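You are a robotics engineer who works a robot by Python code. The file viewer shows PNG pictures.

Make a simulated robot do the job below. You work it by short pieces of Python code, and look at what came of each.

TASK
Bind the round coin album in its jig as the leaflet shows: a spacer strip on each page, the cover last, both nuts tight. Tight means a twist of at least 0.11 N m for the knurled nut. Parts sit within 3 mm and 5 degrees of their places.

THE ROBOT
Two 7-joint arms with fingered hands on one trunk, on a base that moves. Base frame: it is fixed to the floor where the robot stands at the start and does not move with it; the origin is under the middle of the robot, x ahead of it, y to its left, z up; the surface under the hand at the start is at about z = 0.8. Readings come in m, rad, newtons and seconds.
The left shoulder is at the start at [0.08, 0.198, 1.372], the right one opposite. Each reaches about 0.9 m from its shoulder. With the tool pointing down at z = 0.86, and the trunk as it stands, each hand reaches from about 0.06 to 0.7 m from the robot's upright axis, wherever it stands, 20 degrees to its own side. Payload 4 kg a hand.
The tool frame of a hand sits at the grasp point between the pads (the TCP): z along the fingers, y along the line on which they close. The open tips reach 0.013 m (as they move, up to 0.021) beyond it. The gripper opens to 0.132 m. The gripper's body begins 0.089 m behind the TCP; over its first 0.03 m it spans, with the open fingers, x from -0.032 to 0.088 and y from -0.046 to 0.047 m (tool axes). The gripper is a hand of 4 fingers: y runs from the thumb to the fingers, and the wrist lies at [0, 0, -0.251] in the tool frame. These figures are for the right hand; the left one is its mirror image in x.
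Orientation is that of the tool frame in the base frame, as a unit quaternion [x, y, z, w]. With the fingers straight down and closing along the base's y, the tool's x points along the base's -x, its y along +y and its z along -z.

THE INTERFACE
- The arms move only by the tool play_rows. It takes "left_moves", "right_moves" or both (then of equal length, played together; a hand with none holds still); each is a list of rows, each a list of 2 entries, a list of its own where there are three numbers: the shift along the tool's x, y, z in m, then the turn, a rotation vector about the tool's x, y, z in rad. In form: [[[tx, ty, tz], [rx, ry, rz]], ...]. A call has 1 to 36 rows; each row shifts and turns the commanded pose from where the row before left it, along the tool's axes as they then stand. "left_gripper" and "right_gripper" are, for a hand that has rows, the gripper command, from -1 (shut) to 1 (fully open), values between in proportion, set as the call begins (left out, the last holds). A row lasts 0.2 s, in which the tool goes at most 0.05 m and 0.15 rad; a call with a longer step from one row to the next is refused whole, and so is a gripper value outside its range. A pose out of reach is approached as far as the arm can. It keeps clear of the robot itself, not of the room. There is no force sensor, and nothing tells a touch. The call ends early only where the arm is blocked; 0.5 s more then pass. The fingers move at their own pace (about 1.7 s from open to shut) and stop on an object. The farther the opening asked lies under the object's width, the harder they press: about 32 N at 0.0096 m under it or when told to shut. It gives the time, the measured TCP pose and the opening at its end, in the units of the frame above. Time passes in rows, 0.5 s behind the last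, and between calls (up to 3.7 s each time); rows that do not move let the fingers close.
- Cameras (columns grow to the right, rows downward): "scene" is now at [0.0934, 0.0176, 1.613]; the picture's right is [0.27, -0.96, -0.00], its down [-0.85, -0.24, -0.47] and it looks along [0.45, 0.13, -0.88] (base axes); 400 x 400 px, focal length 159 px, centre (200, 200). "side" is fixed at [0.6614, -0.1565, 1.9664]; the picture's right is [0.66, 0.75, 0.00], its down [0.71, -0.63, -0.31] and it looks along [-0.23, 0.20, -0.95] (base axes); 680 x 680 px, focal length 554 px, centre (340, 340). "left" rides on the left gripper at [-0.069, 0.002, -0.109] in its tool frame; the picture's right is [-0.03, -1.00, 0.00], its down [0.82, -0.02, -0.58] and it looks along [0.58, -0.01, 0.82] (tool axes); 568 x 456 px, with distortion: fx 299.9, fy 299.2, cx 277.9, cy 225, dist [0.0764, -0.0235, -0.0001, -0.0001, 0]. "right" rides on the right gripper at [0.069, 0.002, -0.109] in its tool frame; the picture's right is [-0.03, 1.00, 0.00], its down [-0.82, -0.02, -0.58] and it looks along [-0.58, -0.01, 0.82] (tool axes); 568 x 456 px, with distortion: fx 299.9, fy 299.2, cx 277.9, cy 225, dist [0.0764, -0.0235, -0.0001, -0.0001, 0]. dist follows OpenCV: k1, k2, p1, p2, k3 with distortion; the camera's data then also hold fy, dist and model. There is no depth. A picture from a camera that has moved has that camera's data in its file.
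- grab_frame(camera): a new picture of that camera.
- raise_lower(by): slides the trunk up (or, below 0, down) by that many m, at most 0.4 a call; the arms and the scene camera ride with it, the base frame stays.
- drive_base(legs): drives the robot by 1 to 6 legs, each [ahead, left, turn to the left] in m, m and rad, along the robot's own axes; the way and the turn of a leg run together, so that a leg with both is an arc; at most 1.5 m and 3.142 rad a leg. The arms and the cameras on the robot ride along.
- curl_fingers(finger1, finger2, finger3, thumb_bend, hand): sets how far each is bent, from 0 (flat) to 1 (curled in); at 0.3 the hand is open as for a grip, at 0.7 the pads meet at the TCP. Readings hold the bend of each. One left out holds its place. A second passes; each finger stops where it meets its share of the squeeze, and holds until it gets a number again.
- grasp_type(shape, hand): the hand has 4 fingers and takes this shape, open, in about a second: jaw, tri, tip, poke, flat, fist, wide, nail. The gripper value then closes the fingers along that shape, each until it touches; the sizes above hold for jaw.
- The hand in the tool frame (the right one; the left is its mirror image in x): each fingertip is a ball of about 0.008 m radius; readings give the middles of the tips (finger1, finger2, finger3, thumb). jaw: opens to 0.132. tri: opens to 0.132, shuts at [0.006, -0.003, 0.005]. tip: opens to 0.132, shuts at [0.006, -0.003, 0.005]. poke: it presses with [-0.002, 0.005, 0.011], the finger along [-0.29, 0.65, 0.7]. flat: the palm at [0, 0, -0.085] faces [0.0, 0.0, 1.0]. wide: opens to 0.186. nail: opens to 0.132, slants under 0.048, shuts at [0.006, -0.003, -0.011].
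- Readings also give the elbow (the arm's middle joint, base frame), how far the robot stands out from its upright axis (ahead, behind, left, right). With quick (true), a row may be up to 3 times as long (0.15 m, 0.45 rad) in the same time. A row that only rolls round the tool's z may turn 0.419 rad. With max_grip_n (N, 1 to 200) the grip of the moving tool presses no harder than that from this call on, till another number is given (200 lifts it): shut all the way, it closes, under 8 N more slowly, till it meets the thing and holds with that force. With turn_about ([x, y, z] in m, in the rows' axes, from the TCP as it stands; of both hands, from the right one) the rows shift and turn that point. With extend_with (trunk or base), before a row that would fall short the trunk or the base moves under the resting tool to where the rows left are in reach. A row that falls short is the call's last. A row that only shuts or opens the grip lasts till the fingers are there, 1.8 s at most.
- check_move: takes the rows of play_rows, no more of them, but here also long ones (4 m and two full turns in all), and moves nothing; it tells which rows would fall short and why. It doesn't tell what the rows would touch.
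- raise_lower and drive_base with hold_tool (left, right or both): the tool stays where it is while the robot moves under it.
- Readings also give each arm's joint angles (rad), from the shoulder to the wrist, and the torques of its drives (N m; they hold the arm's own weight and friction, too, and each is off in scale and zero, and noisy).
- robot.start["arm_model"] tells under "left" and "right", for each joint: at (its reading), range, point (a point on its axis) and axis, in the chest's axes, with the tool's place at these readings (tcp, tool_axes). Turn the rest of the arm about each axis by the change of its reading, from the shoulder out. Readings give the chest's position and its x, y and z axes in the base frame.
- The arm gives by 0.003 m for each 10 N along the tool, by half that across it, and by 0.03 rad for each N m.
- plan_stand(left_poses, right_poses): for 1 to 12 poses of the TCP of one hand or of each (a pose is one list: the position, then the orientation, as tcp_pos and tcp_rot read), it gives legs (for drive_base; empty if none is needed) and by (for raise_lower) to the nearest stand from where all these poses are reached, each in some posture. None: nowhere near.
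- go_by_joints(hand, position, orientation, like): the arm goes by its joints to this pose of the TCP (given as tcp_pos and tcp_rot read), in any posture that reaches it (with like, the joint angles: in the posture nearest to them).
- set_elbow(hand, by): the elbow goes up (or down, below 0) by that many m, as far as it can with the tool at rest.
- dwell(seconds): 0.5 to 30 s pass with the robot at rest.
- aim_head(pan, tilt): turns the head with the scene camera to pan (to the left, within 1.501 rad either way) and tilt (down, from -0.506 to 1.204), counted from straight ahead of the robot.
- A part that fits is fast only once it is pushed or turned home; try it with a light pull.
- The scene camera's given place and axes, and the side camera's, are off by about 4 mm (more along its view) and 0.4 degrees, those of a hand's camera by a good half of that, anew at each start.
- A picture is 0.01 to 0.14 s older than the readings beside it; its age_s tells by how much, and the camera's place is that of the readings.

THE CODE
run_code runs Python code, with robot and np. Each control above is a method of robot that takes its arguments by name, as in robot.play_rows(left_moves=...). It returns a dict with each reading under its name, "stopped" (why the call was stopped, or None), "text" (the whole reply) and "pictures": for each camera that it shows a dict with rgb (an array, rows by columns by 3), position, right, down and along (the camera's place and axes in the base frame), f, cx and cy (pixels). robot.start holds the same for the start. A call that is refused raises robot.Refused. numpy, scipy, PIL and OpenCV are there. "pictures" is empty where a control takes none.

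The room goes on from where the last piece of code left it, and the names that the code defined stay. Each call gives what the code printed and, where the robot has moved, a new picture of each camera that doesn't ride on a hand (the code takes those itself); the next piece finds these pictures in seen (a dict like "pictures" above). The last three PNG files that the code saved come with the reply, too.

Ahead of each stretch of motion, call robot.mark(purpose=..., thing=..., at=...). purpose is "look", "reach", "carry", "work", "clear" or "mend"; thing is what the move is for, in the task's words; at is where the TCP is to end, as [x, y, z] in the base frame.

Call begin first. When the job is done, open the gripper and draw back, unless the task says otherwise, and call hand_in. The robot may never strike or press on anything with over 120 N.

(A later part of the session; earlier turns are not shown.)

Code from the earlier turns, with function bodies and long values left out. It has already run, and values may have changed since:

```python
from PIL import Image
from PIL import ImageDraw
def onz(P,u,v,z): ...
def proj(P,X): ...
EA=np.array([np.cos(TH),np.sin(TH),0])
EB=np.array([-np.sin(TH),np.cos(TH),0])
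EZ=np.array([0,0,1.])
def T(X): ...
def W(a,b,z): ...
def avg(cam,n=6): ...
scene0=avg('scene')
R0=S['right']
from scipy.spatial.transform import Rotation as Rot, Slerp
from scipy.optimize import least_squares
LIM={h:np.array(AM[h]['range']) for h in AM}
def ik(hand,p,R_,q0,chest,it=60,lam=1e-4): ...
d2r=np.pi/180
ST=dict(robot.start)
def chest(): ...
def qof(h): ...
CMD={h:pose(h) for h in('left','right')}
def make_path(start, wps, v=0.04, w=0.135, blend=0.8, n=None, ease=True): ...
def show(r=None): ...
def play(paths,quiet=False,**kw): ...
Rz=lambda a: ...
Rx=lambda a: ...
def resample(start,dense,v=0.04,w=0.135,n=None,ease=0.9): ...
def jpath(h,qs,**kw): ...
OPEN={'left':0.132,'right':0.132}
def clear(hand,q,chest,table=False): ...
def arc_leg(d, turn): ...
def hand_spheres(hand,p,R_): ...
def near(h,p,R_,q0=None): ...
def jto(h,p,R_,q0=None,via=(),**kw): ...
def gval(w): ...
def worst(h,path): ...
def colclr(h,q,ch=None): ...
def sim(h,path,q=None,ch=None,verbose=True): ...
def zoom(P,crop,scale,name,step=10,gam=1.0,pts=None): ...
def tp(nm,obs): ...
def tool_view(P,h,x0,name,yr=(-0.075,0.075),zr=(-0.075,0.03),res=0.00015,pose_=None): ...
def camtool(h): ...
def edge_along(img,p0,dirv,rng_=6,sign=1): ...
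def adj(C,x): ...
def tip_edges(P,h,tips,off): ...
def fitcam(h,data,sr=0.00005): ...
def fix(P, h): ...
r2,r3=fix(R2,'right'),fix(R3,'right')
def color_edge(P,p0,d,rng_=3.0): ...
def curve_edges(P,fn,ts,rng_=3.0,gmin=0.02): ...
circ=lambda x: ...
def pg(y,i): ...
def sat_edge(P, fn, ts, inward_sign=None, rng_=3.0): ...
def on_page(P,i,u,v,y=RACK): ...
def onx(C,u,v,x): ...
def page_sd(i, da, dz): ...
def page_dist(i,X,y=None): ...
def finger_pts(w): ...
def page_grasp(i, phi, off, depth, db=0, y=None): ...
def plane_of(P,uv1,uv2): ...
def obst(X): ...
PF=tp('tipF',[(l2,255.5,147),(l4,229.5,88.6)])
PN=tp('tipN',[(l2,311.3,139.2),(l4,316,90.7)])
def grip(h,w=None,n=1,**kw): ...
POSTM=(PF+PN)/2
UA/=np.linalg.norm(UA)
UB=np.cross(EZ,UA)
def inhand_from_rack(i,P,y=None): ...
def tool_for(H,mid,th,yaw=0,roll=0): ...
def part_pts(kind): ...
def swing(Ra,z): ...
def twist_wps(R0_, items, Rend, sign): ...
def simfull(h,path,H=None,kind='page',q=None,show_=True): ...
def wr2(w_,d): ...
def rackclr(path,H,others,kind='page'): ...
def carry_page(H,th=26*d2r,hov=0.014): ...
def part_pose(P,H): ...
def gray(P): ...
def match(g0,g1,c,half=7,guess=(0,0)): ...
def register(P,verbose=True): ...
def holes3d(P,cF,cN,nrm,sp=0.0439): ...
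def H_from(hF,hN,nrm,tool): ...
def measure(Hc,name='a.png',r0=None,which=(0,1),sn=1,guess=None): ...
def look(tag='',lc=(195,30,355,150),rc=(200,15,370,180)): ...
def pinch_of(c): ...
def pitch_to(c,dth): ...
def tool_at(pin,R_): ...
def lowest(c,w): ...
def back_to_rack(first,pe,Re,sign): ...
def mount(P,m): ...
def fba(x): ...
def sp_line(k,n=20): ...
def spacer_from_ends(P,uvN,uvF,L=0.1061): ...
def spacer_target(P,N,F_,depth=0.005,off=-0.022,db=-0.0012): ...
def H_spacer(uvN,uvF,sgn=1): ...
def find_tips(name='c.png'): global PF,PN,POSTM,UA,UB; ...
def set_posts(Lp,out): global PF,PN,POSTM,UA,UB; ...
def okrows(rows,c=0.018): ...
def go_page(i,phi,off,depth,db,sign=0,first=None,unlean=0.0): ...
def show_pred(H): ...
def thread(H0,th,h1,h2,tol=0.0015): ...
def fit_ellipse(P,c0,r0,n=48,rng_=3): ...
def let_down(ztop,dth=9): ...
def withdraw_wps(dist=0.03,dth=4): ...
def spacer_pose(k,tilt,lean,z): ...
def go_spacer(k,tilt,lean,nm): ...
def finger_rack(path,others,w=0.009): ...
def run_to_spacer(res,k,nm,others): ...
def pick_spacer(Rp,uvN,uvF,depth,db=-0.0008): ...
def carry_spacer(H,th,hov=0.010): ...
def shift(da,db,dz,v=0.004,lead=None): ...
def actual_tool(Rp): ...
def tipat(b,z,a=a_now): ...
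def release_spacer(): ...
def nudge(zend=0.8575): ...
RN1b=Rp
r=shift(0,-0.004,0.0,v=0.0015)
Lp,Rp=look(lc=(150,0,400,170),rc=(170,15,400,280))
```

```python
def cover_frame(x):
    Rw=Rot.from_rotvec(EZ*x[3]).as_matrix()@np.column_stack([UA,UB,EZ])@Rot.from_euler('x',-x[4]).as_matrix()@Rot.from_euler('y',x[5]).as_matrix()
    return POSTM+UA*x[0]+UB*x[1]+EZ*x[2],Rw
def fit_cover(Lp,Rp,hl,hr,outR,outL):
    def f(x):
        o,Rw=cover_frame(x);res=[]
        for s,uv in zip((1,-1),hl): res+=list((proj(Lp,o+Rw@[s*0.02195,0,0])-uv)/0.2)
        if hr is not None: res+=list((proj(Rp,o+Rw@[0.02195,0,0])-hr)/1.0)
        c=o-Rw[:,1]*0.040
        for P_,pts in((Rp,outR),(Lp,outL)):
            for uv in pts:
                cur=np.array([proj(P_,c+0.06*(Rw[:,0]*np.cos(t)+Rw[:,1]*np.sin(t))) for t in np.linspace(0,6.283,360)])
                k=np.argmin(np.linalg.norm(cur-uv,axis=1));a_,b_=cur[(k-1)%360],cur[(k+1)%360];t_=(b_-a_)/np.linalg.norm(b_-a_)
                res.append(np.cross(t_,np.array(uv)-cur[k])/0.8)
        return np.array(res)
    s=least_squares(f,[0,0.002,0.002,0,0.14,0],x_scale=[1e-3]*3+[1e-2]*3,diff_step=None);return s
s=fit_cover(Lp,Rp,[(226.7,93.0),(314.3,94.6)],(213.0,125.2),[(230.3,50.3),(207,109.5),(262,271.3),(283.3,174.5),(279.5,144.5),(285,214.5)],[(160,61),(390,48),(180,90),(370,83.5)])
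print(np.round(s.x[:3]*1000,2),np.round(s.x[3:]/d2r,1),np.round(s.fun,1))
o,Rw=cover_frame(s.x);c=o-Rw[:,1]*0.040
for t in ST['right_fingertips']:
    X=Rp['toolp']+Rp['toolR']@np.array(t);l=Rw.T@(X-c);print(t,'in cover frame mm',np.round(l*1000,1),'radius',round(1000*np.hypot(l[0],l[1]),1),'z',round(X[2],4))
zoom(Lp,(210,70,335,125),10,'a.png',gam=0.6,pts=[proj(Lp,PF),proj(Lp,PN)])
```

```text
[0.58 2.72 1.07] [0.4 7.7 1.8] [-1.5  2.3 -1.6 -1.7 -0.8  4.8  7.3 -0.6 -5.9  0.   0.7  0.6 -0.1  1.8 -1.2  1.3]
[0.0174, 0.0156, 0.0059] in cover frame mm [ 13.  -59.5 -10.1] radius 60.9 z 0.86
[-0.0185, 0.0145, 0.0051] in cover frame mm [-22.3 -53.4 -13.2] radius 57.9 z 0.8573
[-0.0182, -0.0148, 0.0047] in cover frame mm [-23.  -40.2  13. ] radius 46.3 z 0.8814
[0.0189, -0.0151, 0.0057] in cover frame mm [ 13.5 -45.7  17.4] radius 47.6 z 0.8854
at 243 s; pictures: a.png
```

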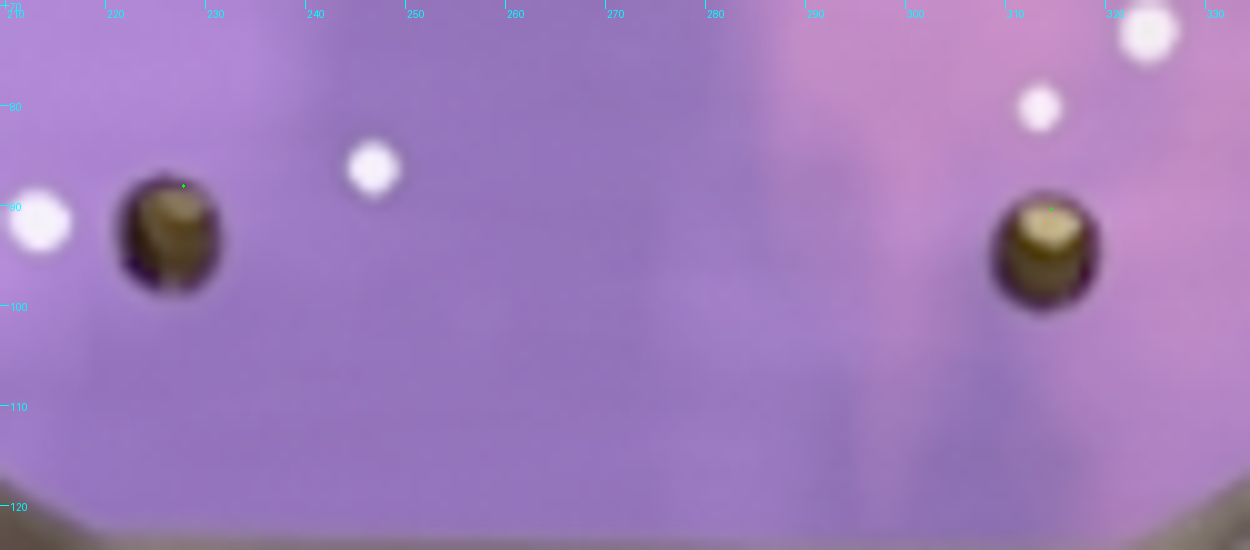

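```python
c0=CMD['right'];pin=pinch_of(c0)
for sg in (1,-1):
    R1_=Rot.from_rotvec(Rw[:,1]*sg*5*d2r).as_matrix()@c0[1];print(sg,R1_[:,0]@Rw[:,2])
sg=min((1,-1),key=lambda sg:abs((Rot.from_rotvec(Rw[:,1]*sg*5*d2r).as_matrix()@c0[1])[:,0]@Rw[:,2]))
R1_=Rot.from_rotvec(Rw[:,1]*sg*4.5*d2r).as_matrix()@c0[1]
tg=tool_at(pin+UB*0.003-EZ*0.001,R1_)
path=make_path(c0,[tg],v=0.002,w=0.03,blend=0.5);rows=simfull('right',path,None,show_=0);print(lowest(tg,0.003),lowest(tg,0.014))
if min(r_[1][0] for r_ in rows)>0.018:
    robot.mark(purpose='mend',thing='cover',at=[float(x) for x in tg[0]])
    r=play({'right':path+[tg]},right_gripper=gval(0.003));OPEN['right']=0.003
    print(ST['right_fingertips'])
    Lp,Rp=look(lc=(150,0,400,170),rc=(170,15,400,280))
```

```text
1 0.03353388440136732
-1 0.2038291333293393
rows 5 min clr (0.033, 'circ', 31) part 9 col 0.063 e 0.0001 dq 0.02
0.850457152539028 0.8472160751823058
left tab [0.2835 0.3116 0.8822] err mm [-1.8  1.2  0.5] mrad [-1. -0.  1.] w 0.1323 q [ 0.6  -0.13  0.82  0.87  2.51  2.6   1.36] clr (0.079, 'wallL', 31)
right tab [0.2828 0.161  0.8744] err mm [-1.1 -0.9  1.6] mrad [ 4. -4. -4.] w 0.0061 q [-0.66 -0.85  1.36  0.7   1.1  -0.61  2.06] clr (0.033, 'circ', 31)
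t 244.3 chest [-0.0422 -0.0595  1.4031]
[[0.0181, 0.0082, 0.0037], [-0.0187, 0.0065, 0.0036], [-0.0187, -0.0079, 0.003], [0.0187, -0.006, 0.0033]]
reg 6 pts [-1.05 -1.08 -0.27 -1.13  3.49  1.19] res px 0.6
at 244 s; pictures: scene, side, a.png, b.png
```

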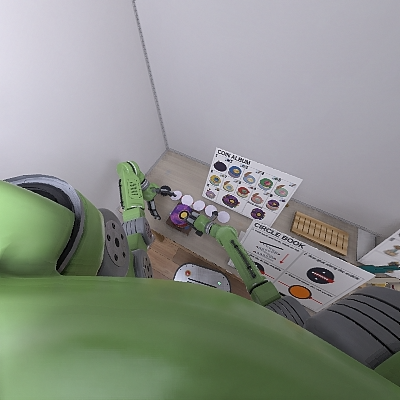

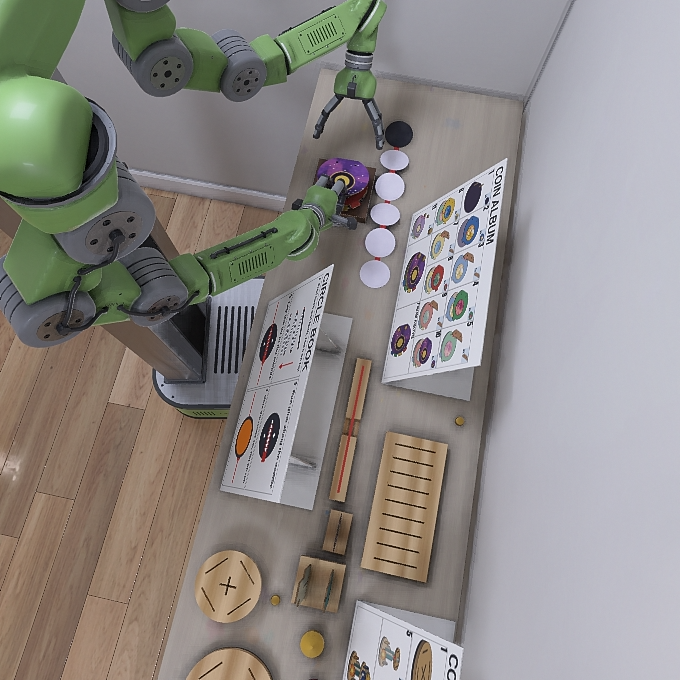

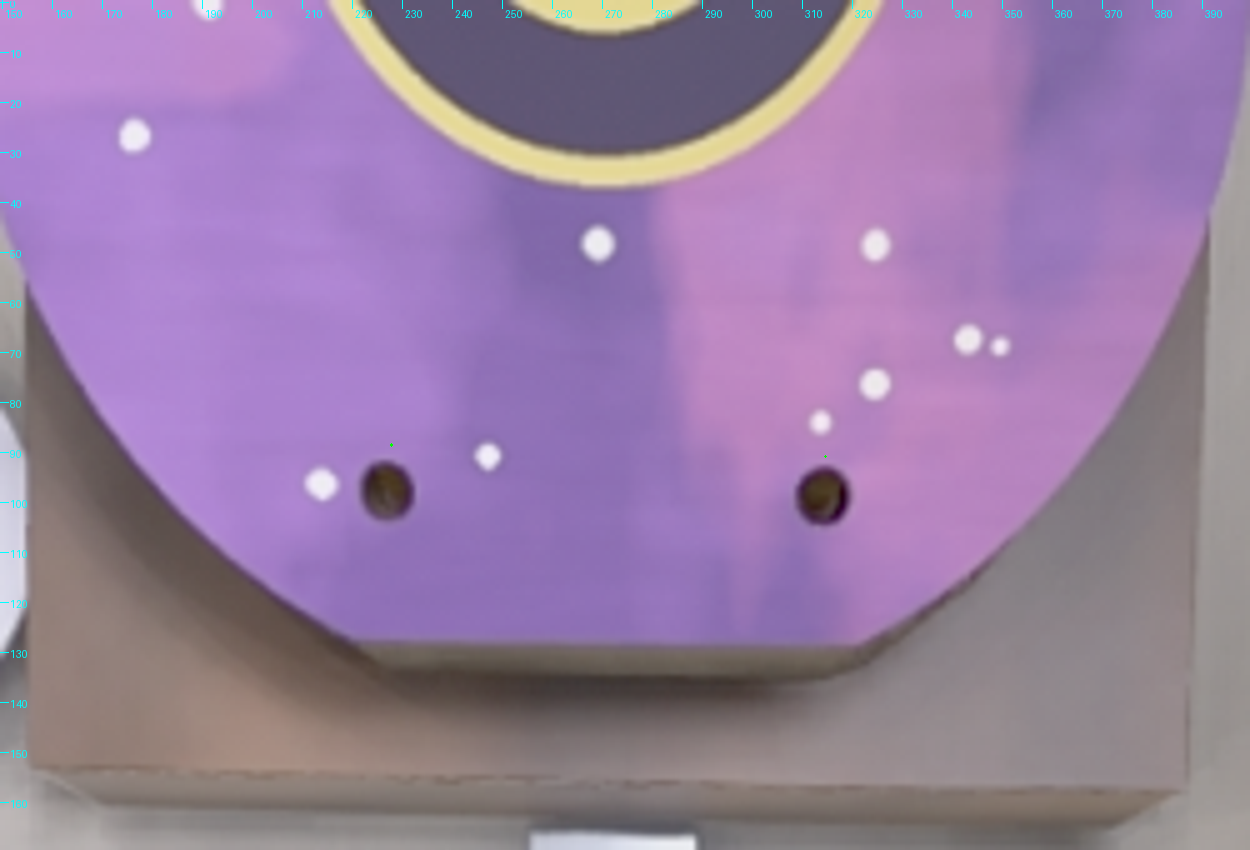

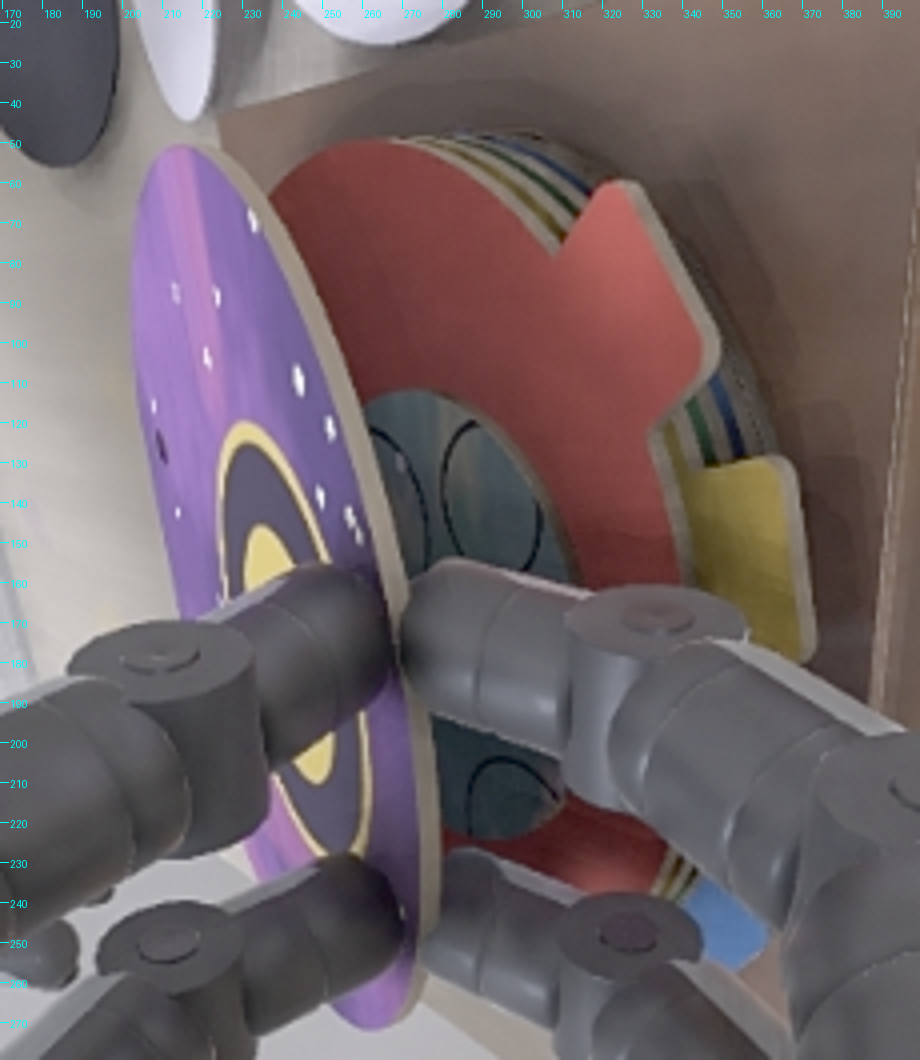

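```python
r=shift(-0.0003,-0.0046,0.0,v=0.0015);print(r['stopped'],ST['right_fingertips'])
Lp,Rp=look(lc=(150,0,400,170),rc=(170,15,400,280));print('tool-cmd',1000*T(Rp['toolp']-CMD['right'][0]))
```

```text
None [[0.0177, 0.0044, 0.0032], [-0.0176, 0.0035, 0.003], [-0.018, -0.0058, 0.0024], [0.0185, -0.0051, 0.0018]]
reg 6 pts [-1.42 -1.23 -0.36 -0.63  1.29  1.16] res px 0.28
tool-cmd [-1.1452  1.0084  1.535 ]
at 246 s; pictures: scene, side, a.png, b.png
```

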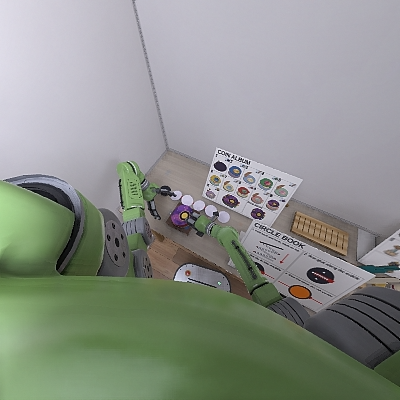

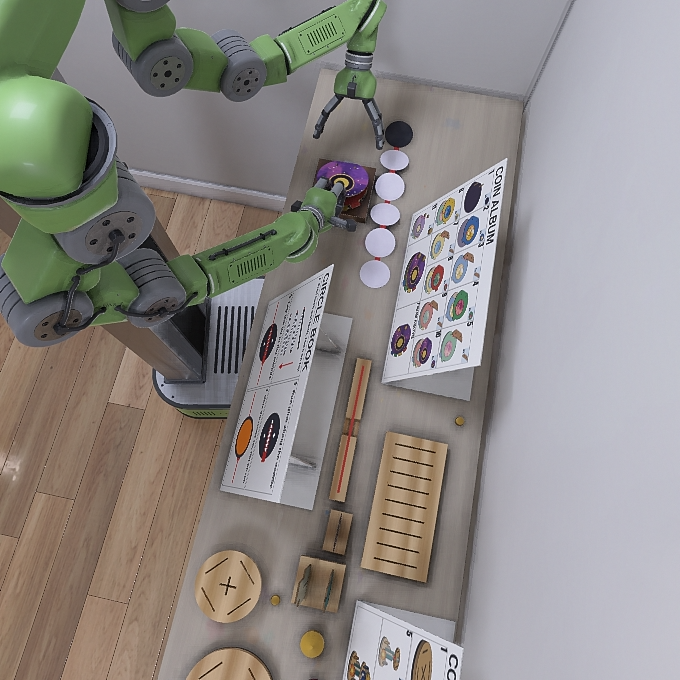

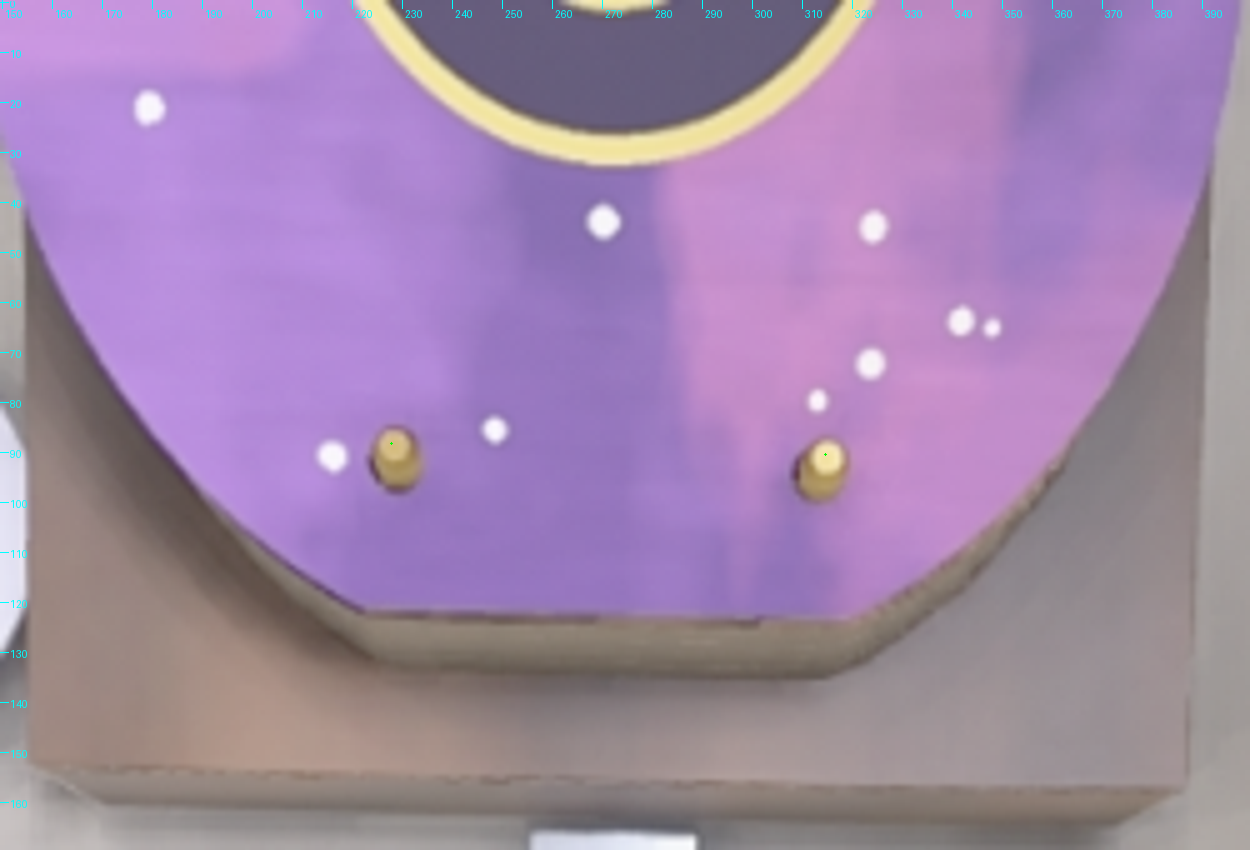

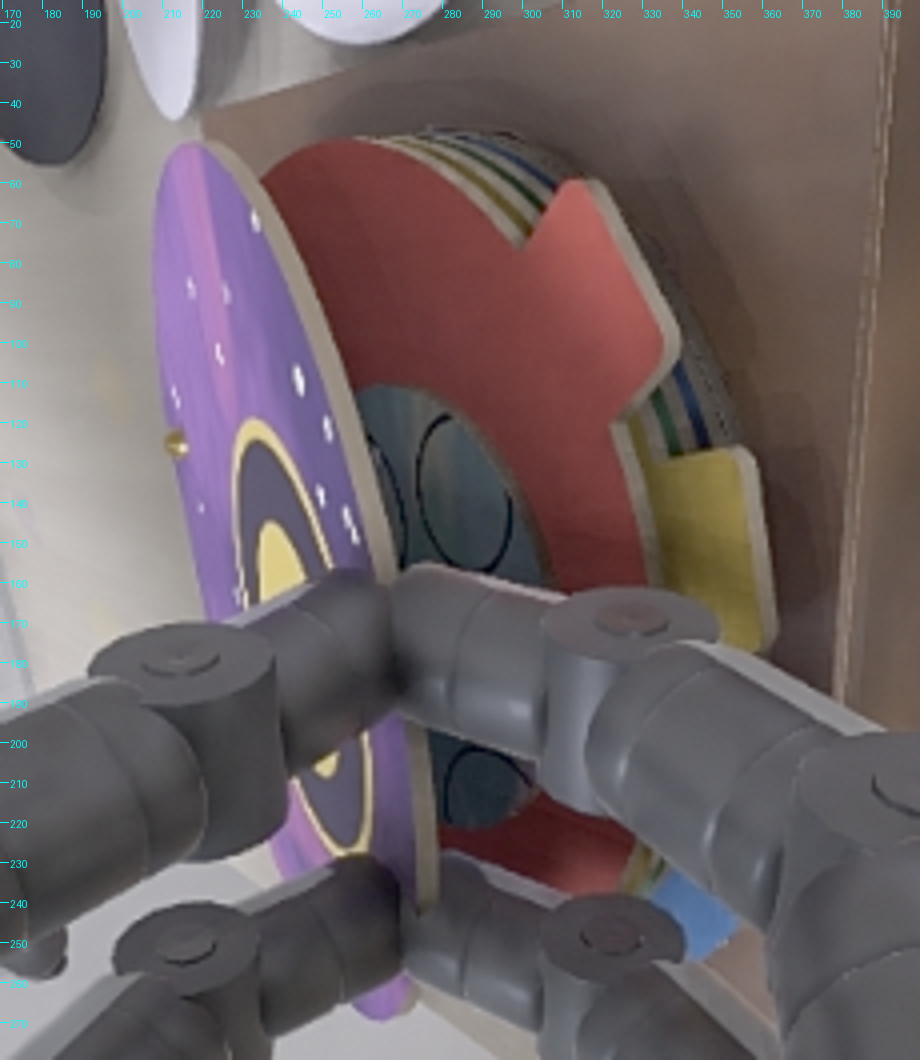

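```python
N1=W(0.640,-0.283,0.812);N2=W(0.342,-0.69,0.812)
cands={}
for k_,v_ in list(globals().items()):
    if isinstance(v_,dict) and 'rgb' in v_ and 'position' in v_: cands[k_]=v_
    elif isinstance(v_,(list,tuple)) and len(v_) and isinstance(v_[0],dict) and 'rgb' in v_[0]:
        for j,w_ in enumerate(v_): cands[k_+str(j)]=w_
tiles=[]
for k_,P_ in cands.items():
    for nm_,X in(('n1',N1),('n2',N2)):
        dd=(X-P_['position'])@P_['along']
        if dd<=0.05 or dd>0.7: continue
        u_,v_=proj(P_,X);h_,w_=P_['rgb'].shape[:2]
        if 15<u_<w_-15 and 15<v_<h_-15 and np.linalg.norm(np.cross(X-P_['position'],P_['along']))/dd<1.2:
            print(k_,nm_,round(u_),round(v_),round(dd,3),np.round(T(P_['position']),3))
            im=Image.fromarray(P_['rgb']).crop((int(u_)-25,int(v_)-25,int(u_)+25,int(v_)+25)).resize((300,300),Image.BICUBIC);ImageDraw.Draw(im).text((3,3),k_+' '+nm_,fill=(0,255,255));tiles.append(im)
M=Image.new('RGB',(1200,300*((len(tiles)+3)//4)))
for j,t in enumerate(tiles): M.paste(t,(300*(j%4),300*(j//4)))
M.save('a.png')
print(LIM['right'],LIM['left']);print({k:v for k,v in ST.items() if 'torque' in k or 'bend' in k or 'shape' in k});print(ST.keys())
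sd_=avg('side',10);zoom(sd_,(380,150,520,400),5,'b.png',gam=0.9,step=20)
```

```text
R0 n1 483 308 0.485 [ 0.138 -0.295  1.132]
R0 n2 165 315 0.495 [ 0.138 -0.295  1.132]
R2 n1 333 191 0.362 [ 0.484 -0.344  1.142]
R3 n1 409 205 0.331 [ 0.503 -0.422  1.116]
R3g n1 409 205 0.331 [ 0.503 -0.422  1.116]
r2 n1 329 195 0.365 [ 0.48  -0.341  1.143]
r3 n1 404 209 0.334 [ 0.499 -0.419  1.117]
R4 n1 424 215 0.284 [ 0.531 -0.427  1.07 ]
r4 n1 419 219 0.287 [ 0.527 -0.424  1.072]
R5 n1 439 226 0.257 [ 0.532 -0.425  1.041]
r5 n1 433 231 0.26 [ 0.528 -0.422  1.043]
R6 n1 439 226 0.257 [ 0.532 -0.425  1.041]
r6 n1 433 231 0.26 [ 0.528 -0.422  1.043]
Rq n1 369 245 0.259 [ 0.516 -0.355  1.041]
RN1 n1 361 229 0.287 [ 0.515 -0.355  1.072]
RN1b n1 369 242 0.258 [ 0.517 -0.355  1.042]
RN1c n1 369 245 0.259 [ 0.516 -0.355  1.041]
[[-1.8675  1.8675]
 [-1.1519  2.1642]
 [-0.4538  1.6581]
 [ 0.0349  2.5656]
 [-2.8623  2.8623]
 [-2.8623  2.8623]
 [-3.002   3.002 ]] [[-1.8675  1.8675]
 [-1.1519  2.1642]
 [-0.4538  1.6581]
 [ 0.0349  2.5656]
 [-2.8623  2.8623]
 [-2.8623  2.8623]
 [-3.002   3.002 ]]
{'left_shape': 'jaw', 'left_bend': [0.3, 0.3, 0.3, 0.3], 'left_joint torques': [0.39, 9.31, 11.03, 5.14, 0.45, 0.52, -0.01], 'right_shape': 'jaw', 'right_bend': [0.72, 0.72, 0.71, 0.71], 'right_joint torques': [1.66, 2.01, 10.09, 6.79, 0.18, 0.13, -0.01]}
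dict_keys(['stopped', 'text', 'time', 'left_tcp_pos', 'left_tcp_rot', 'left_grip_width', 'left_shape', 'left_bend', 'left_fingertips', 'left_joint angles', 'left_joint torques', 'left_elbow', 'right_tcp_pos', 'right_tcp_rot', 'right_grip_width', 'right_shape', 'right_bend', 'right_fingertips', 'right_joint angles', 'right_joint torques', 'right_elbow', 'trunk travel left (down, up)', 'robot x, y, heading', 'stands out', 'chest position', 'chest axes', 'head pan, tilt', 'pictures', 'arm_model', "right joints allow a turn about the tool's z of", "left joints allow a turn about the tool's z of", 'stopped in row 4 (right hand)'])
at 246 s; pictures: a.png, b.png
```

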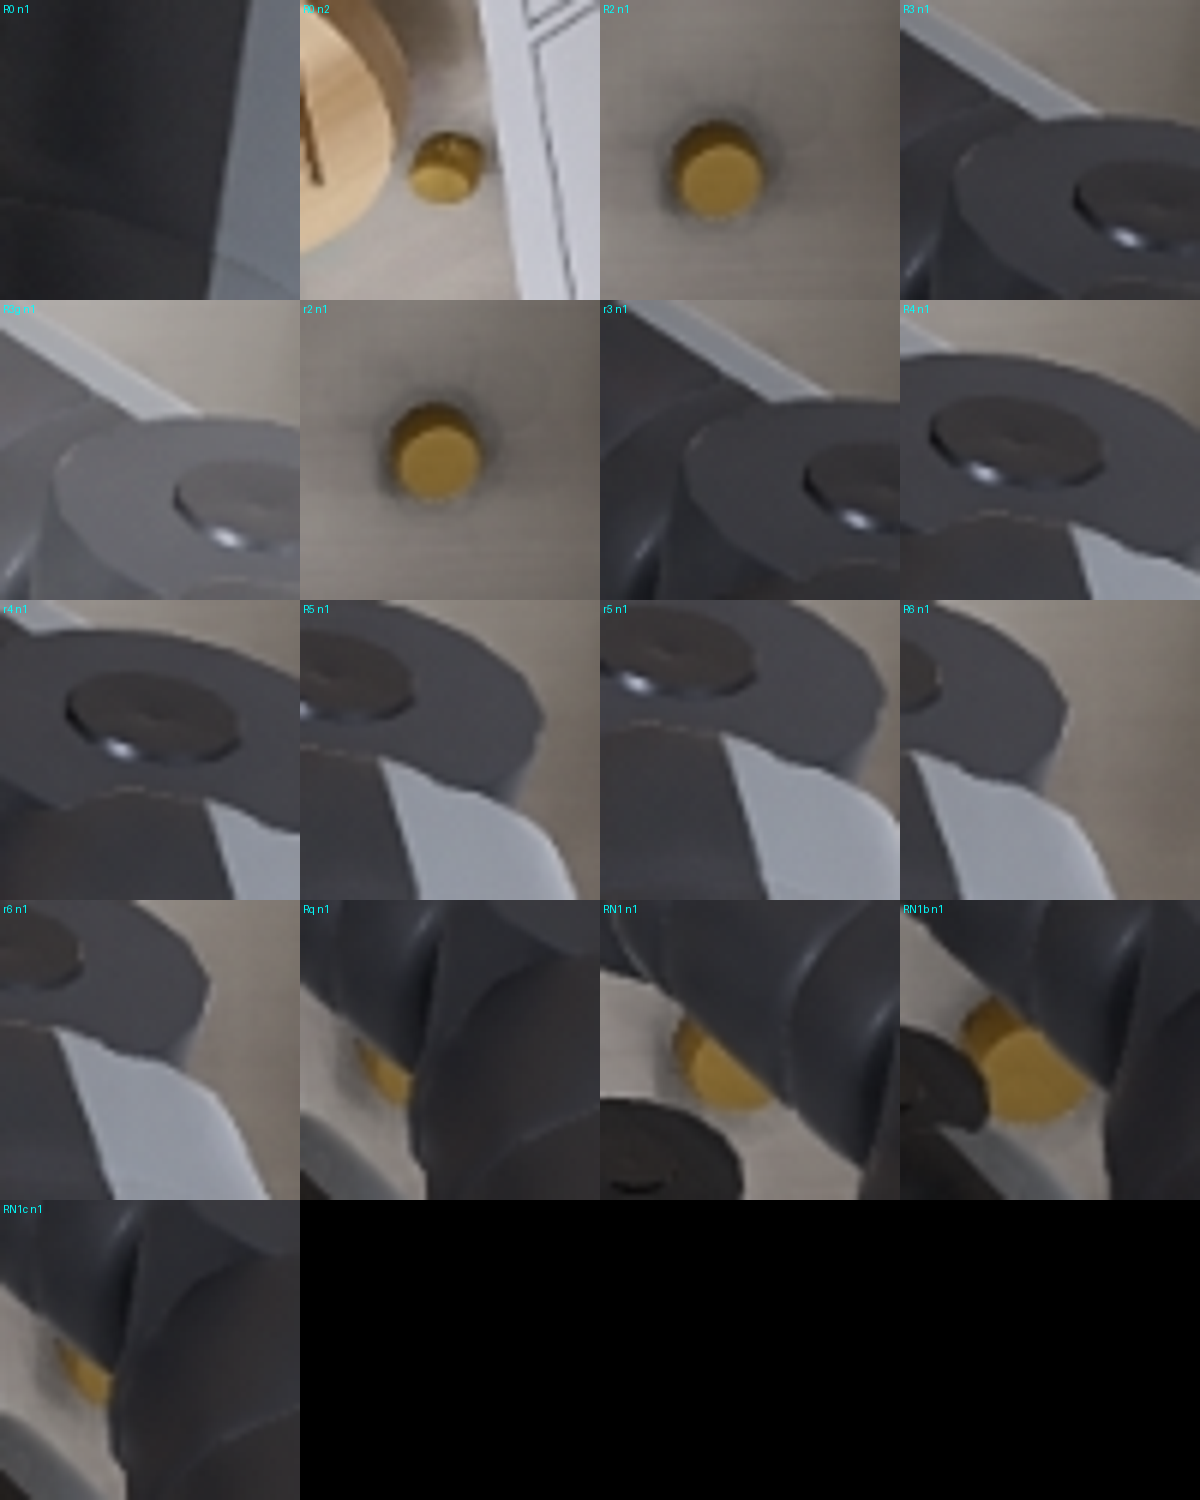

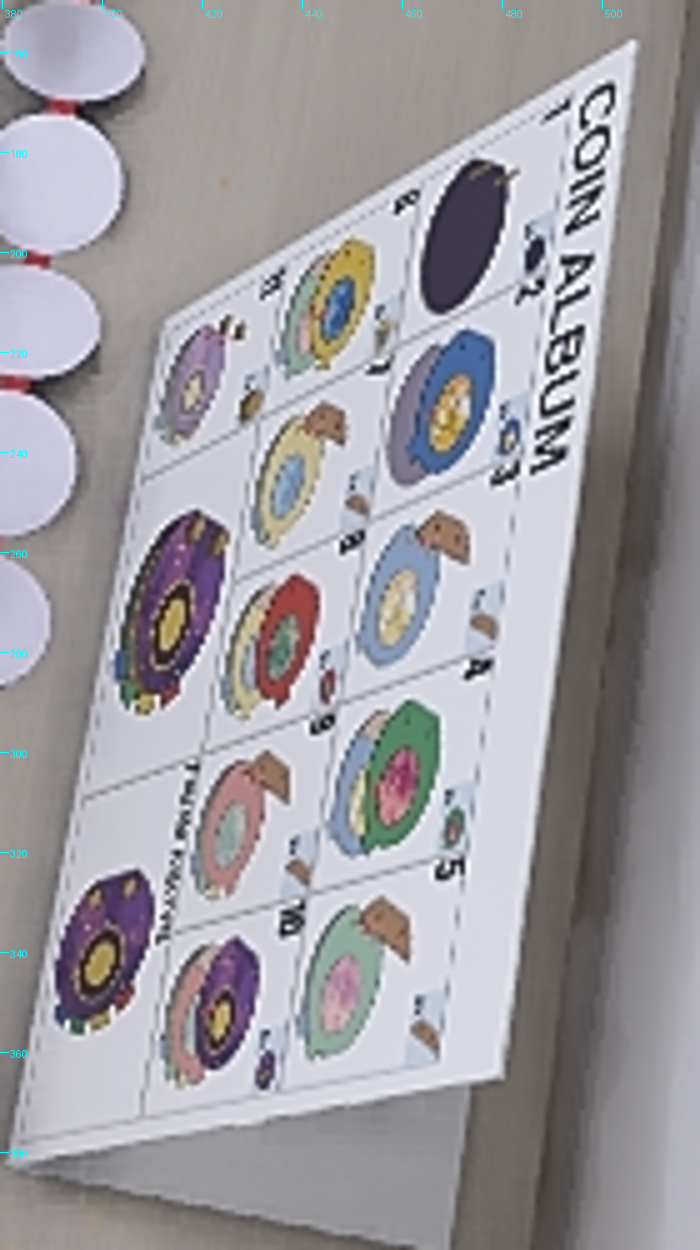

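```python
zoom(sd_,(180,500,400,680),6,'a.png',gam=0.9,step=10)
r0=fix(R0,'right');zoom(r0,(60,230,260,420),6,'b.png',gam=0.8,step=10)
zoom(sd_,(370,340,520,460),8,'c.png',gam=0.9,step=10)
print(ST["right joints allow a turn about the tool's z of"],ST['trunk travel left (down, up)'],ST['stands out'],ST['robot x, y, heading'])
# side camera offset from the rack fit
print(proj(sd_,W(0.640,-0.283,0.814)),proj(sd_,W(0.342,-0.69,0.814)))
```

```text
[1.222, -5.411] [-0.812, 0.028] [0.483, 0.275, 0.495, 0.356] [-0.0001, -0.0726, 0.849]
[459.0593 422.2882] [274.1868 600.7399]
at 246 s; pictures: a.png, b.png, c.png
```

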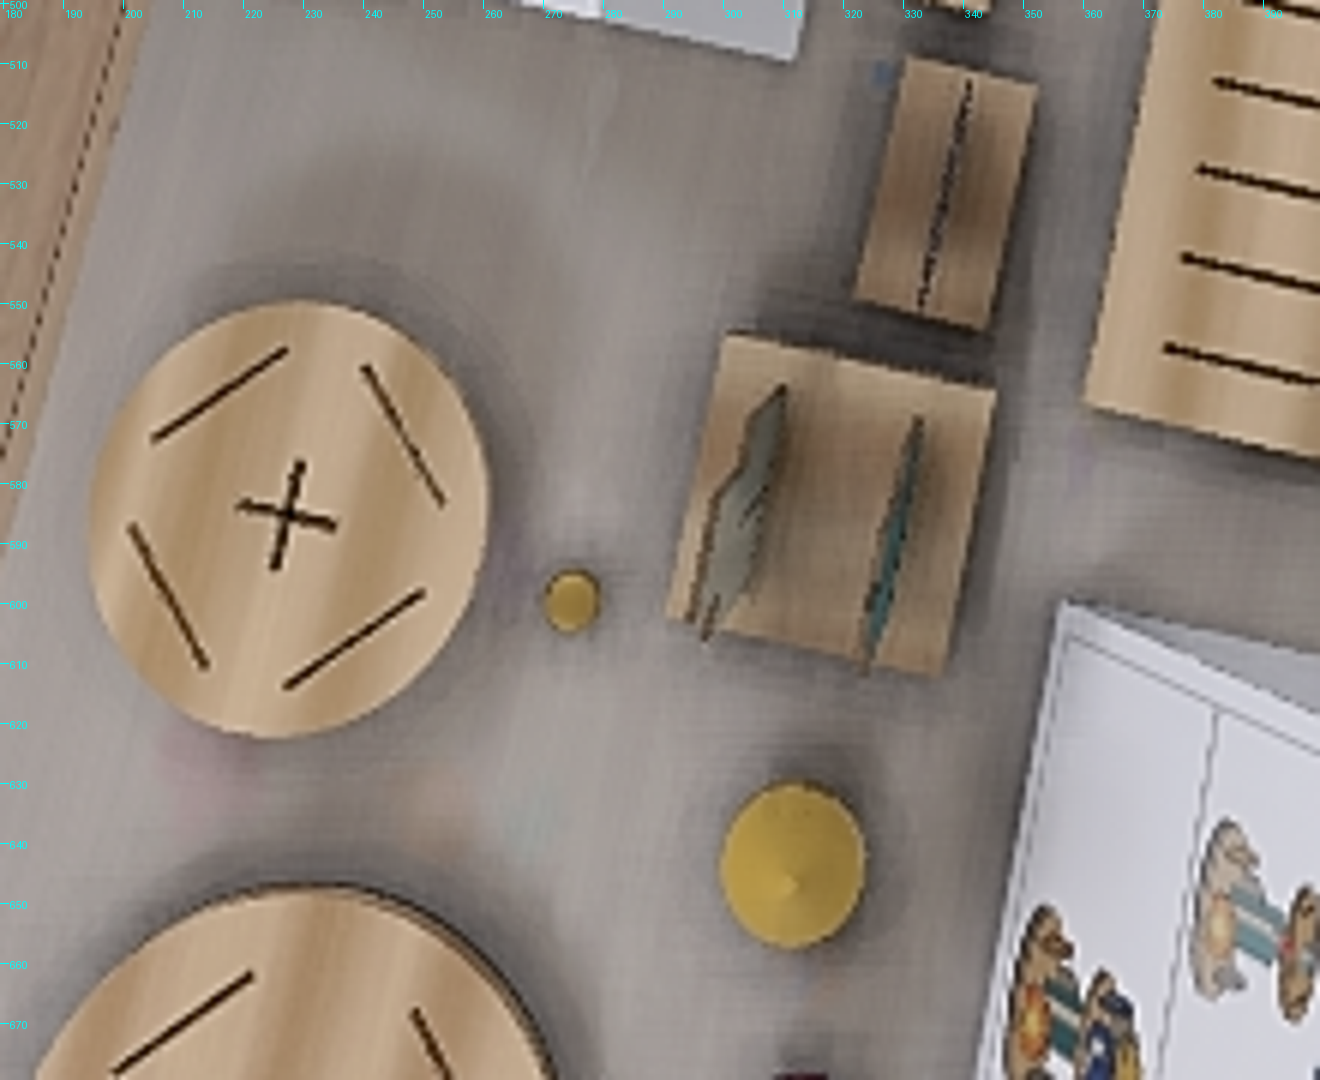

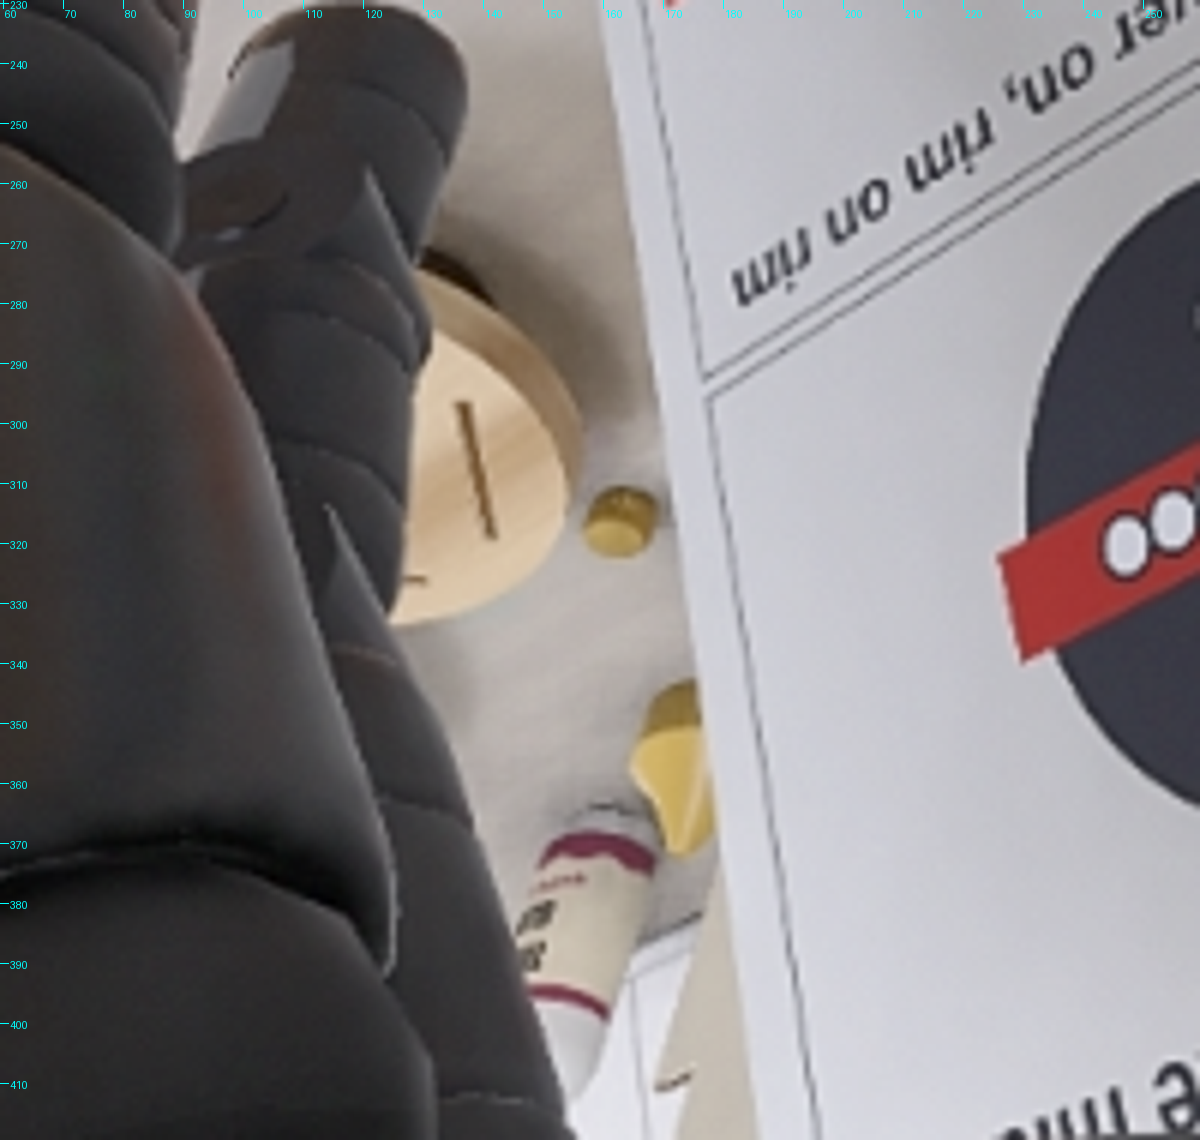

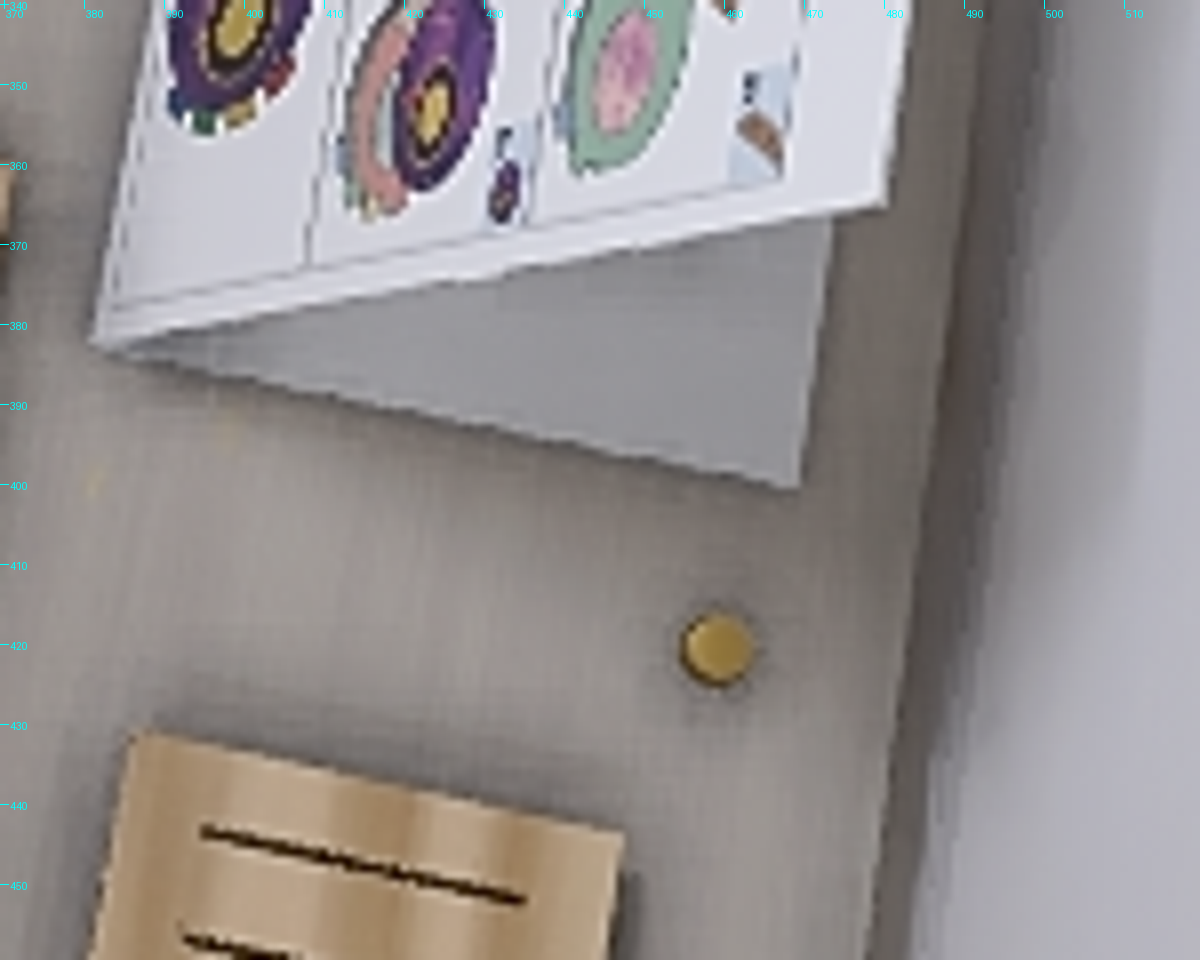

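```python
def nut_pts(P,c,rad=0.0085,h=0.010,n=40,Rn=None):
    Rn=np.column_stack([EA,EB,EZ]) if Rn is None else Rn
    an=np.linspace(0,2*np.pi,n,endpoint=False);ring=np.c_[np.cos(an),np.sin(an),0*an]*rad
    return [proj(P,c+Rn@x) for x in ring]+[proj(P,c+Rn@(x-[0,0,h])) for x in ring]
n1a=onz(r2,*(np.array(proj(r2,N1)).astype(int)-25+(np.array([138,163])/6-0.5)),0.814)
n1b=onz(RN1b,*(np.array(proj(RN1b,N1)).astype(int)-25+(np.array([133,177])/6-0.5)),0.814)
n1s=onz(sd_,459.4,420.4,0.814);n2s=onz(sd_,274.6,599.9,0.814);n2r=onz(r0,161.9,318.4,0.814)
print('n1',T(n1a),T(n1b),T(n1s),'n2',T(n2s),T(n2r))
CL=camtool('left');print(CL['position'],CL['along'])
ch=chest();q0=qof('left');best=[]
PM=POSTM+EZ*0.0
def left_pose(psi,dist,zc,offax):
    u=np.cos(psi)*EB-np.sin(psi)*EA;cam=PM+u*dist;cam[2]=zc
    ang=np.arctan2(dist,zc-0.856)-offax+np.arctan2(0.58,0.82)   # tool z from vertical, toward the posts
    z=-np.sin(ang)*u-np.cos(ang)*EZ;x=np.cos(ang)*u-np.sin(ang)*EZ;R_=np.column_stack([x,np.cross(z,x),z])
    return cam-R_@CL['position'],R_
for psi in range(10,91,10):
    for dist in (0.15,0.17,0.19):
        for zc in (0.98,1.0,1.03,1.06):
            for off in (18,26):
                p,R_=left_pose(psi*d2r,dist,zc,off*d2r);q,e=ik('left',p,R_,q0,ch,it=120)
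                if e>5e-4: continue
                C,rr=hand_spheres('left',p,R_);C=np.array(C);rr=np.array(rr)
                hz=np.minimum(np.linalg.norm((C-PF)[:,:2],axis=1),np.linalg.norm((C-PN)[:,:2],axis=1))-rr
                need=np.where(C[:,2]+rr>0.93,0.098,0.085)
                cl=clear('left',q,ch,table=True)[0]
                best.append((round((hz-need).min(),3),cl,colclr('left',q,ch),round(np.abs(q-q0).max(),2),psi,dist,zc,off,round(np.degrees(np.arctan2(dist,zc-0.856))),np.round(T(p),3),np.round(q,2)))
good=[b for b in best if b[0]>0.02 and b[1]>0.025 and b[2]>0.02];good.sort(key=lambda b:-b[8]+20*b[3])
for b in good[:14]: print(b)
```

```text
n1 [ 0.6403 -0.2867  0.814 ] [ 0.6425 -0.2865  0.814 ] [ 0.6402 -0.279   0.814 ] n2 [ 0.3424 -0.6885  0.814 ] [ 0.3428 -0.6935  0.814 ]
[-0.0686  0.002  -0.1093] [ 0.5771 -0.0142  0.8166]
(np.float64(0.021), 0.058, np.float64(0.046), np.float64(0.69), 50, 0.19, 1.0, 26, 53, array([0.19 , 0.329, 0.888]), array([ 1.29, -0.2 ,  0.32,  1.34,  2.84,  2.8 ,  1.47]))
(np.float64(0.024), 0.06, np.float64(0.024), np.float64(0.68), 50, 0.19, 1.06, 26, 43, array([0.175, 0.342, 0.939]), array([ 1.28, -0.55,  0.98,  1.16,  2.69,  2.84,  1.48]))
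(np.float64(0.023), 0.11, np.float64(0.03), np.float64(0.79), 60, 0.19, 1.06, 26, 43, array([0.161, 0.321, 0.939]), array([ 1.39, -0.69,  0.89,  1.4 ,  2.82,  2.72,  1.65]))
(np.float64(0.024), 0.11, np.float64(0.043), np.float64(1.02), 70, 0.19, 1.06, 26, 43, array([0.15 , 0.298, 0.939]), array([ 1.51, -0.58,  0.38,  1.9 ,  2.83,  2.76,  1.72]))
at 246 s; pictures: none, as the robot has not moved
```

```python
N1=W(0.6415,-0.2866,0.814);N2=W(0.3428,-0.694,0.814)
sdc=dict(sd_);sdc['position']=sd_['position']+EA*0.0007-EB*0.0062
print(T(sdc['position']))
zs=lambda x,y:(180+x/6-0.5,500+y/6-0.5);zr=lambda x,y:(60+x/6-0.5,230+y/6-0.5)
S_pts=[zs(300,299),zs(490,500),zs(280,740),zs(87,540),zs(430,345),zs(430,672),zs(140,375),zs(150,690)]
R_pts=[zr(569,480),zr(545,400),zr(450,327),zr(540,565),zr(470,608),zr(400,626)]
def f(x):
    c=W(*x[:3]);return np.array([np.linalg.norm(onz(P_,*uv,x[2])-c)-x[3] for P_,pts in((sdc,S_pts),(r0,R_pts)) for uv in pts])*1000
s=least_squares(f,[0.245,-0.685,0.83,0.065],x_scale=0.01);print('turntable',s.x,np.round(s.fun,1));TT=s.x
for nm_,uv,z in (('rack nl',zs(667,617),0.822),('rack nr',zs(725,331),0.822),('rack fr',zs(996,390),0.822),('rack fl',zs(940,677),0.822),('cone',zs(793,866),0.83),('fig1 a',zs(785,385),0.86),('fig1 b',zs(705,640),0.86),('fig1 b',zs(705,640),0.90),('fig1 slot',zs(750,560),0.822)):
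    print(nm_,np.round(T(onz(sdc,*uv,z)),4))
zoom(scene0,(290,190,400,330),10,'a.png',gam=0.8,pts=[proj(scene0,N2)])
zoom(sd_,(280,545,355,620),16,'b.png',gam=0.8,step=5)
```

```text
[ 0.4359 -0.5282  1.9664]
turntable [ 0.255  -0.6827  0.8497  0.0629] [-0.7 -1.  -0.1 -0.7  0.8  0.6  0.4 -0.1 -1.3  1.5  0.2 -0.8 -0.2  1.2]
rack nl [ 0.3744 -0.6916  0.822 ]
rack nr [ 0.3737 -0.6062  0.822 ]
rack fr [ 0.4625 -0.6061  0.822 ]
rack fl [ 0.4617 -0.6912  0.822 ]
cone [ 0.4281 -0.7502  0.83  ]
fig1 a [ 0.3974 -0.6152  0.86  ]
fig1 b [ 0.3891 -0.69    0.86  ]
fig1 b [ 0.3908 -0.6842  0.9   ]
fig1 slot [ 0.3963 -0.6704  0.822 ]
at 246 s; pictures: a.png, b.png
```

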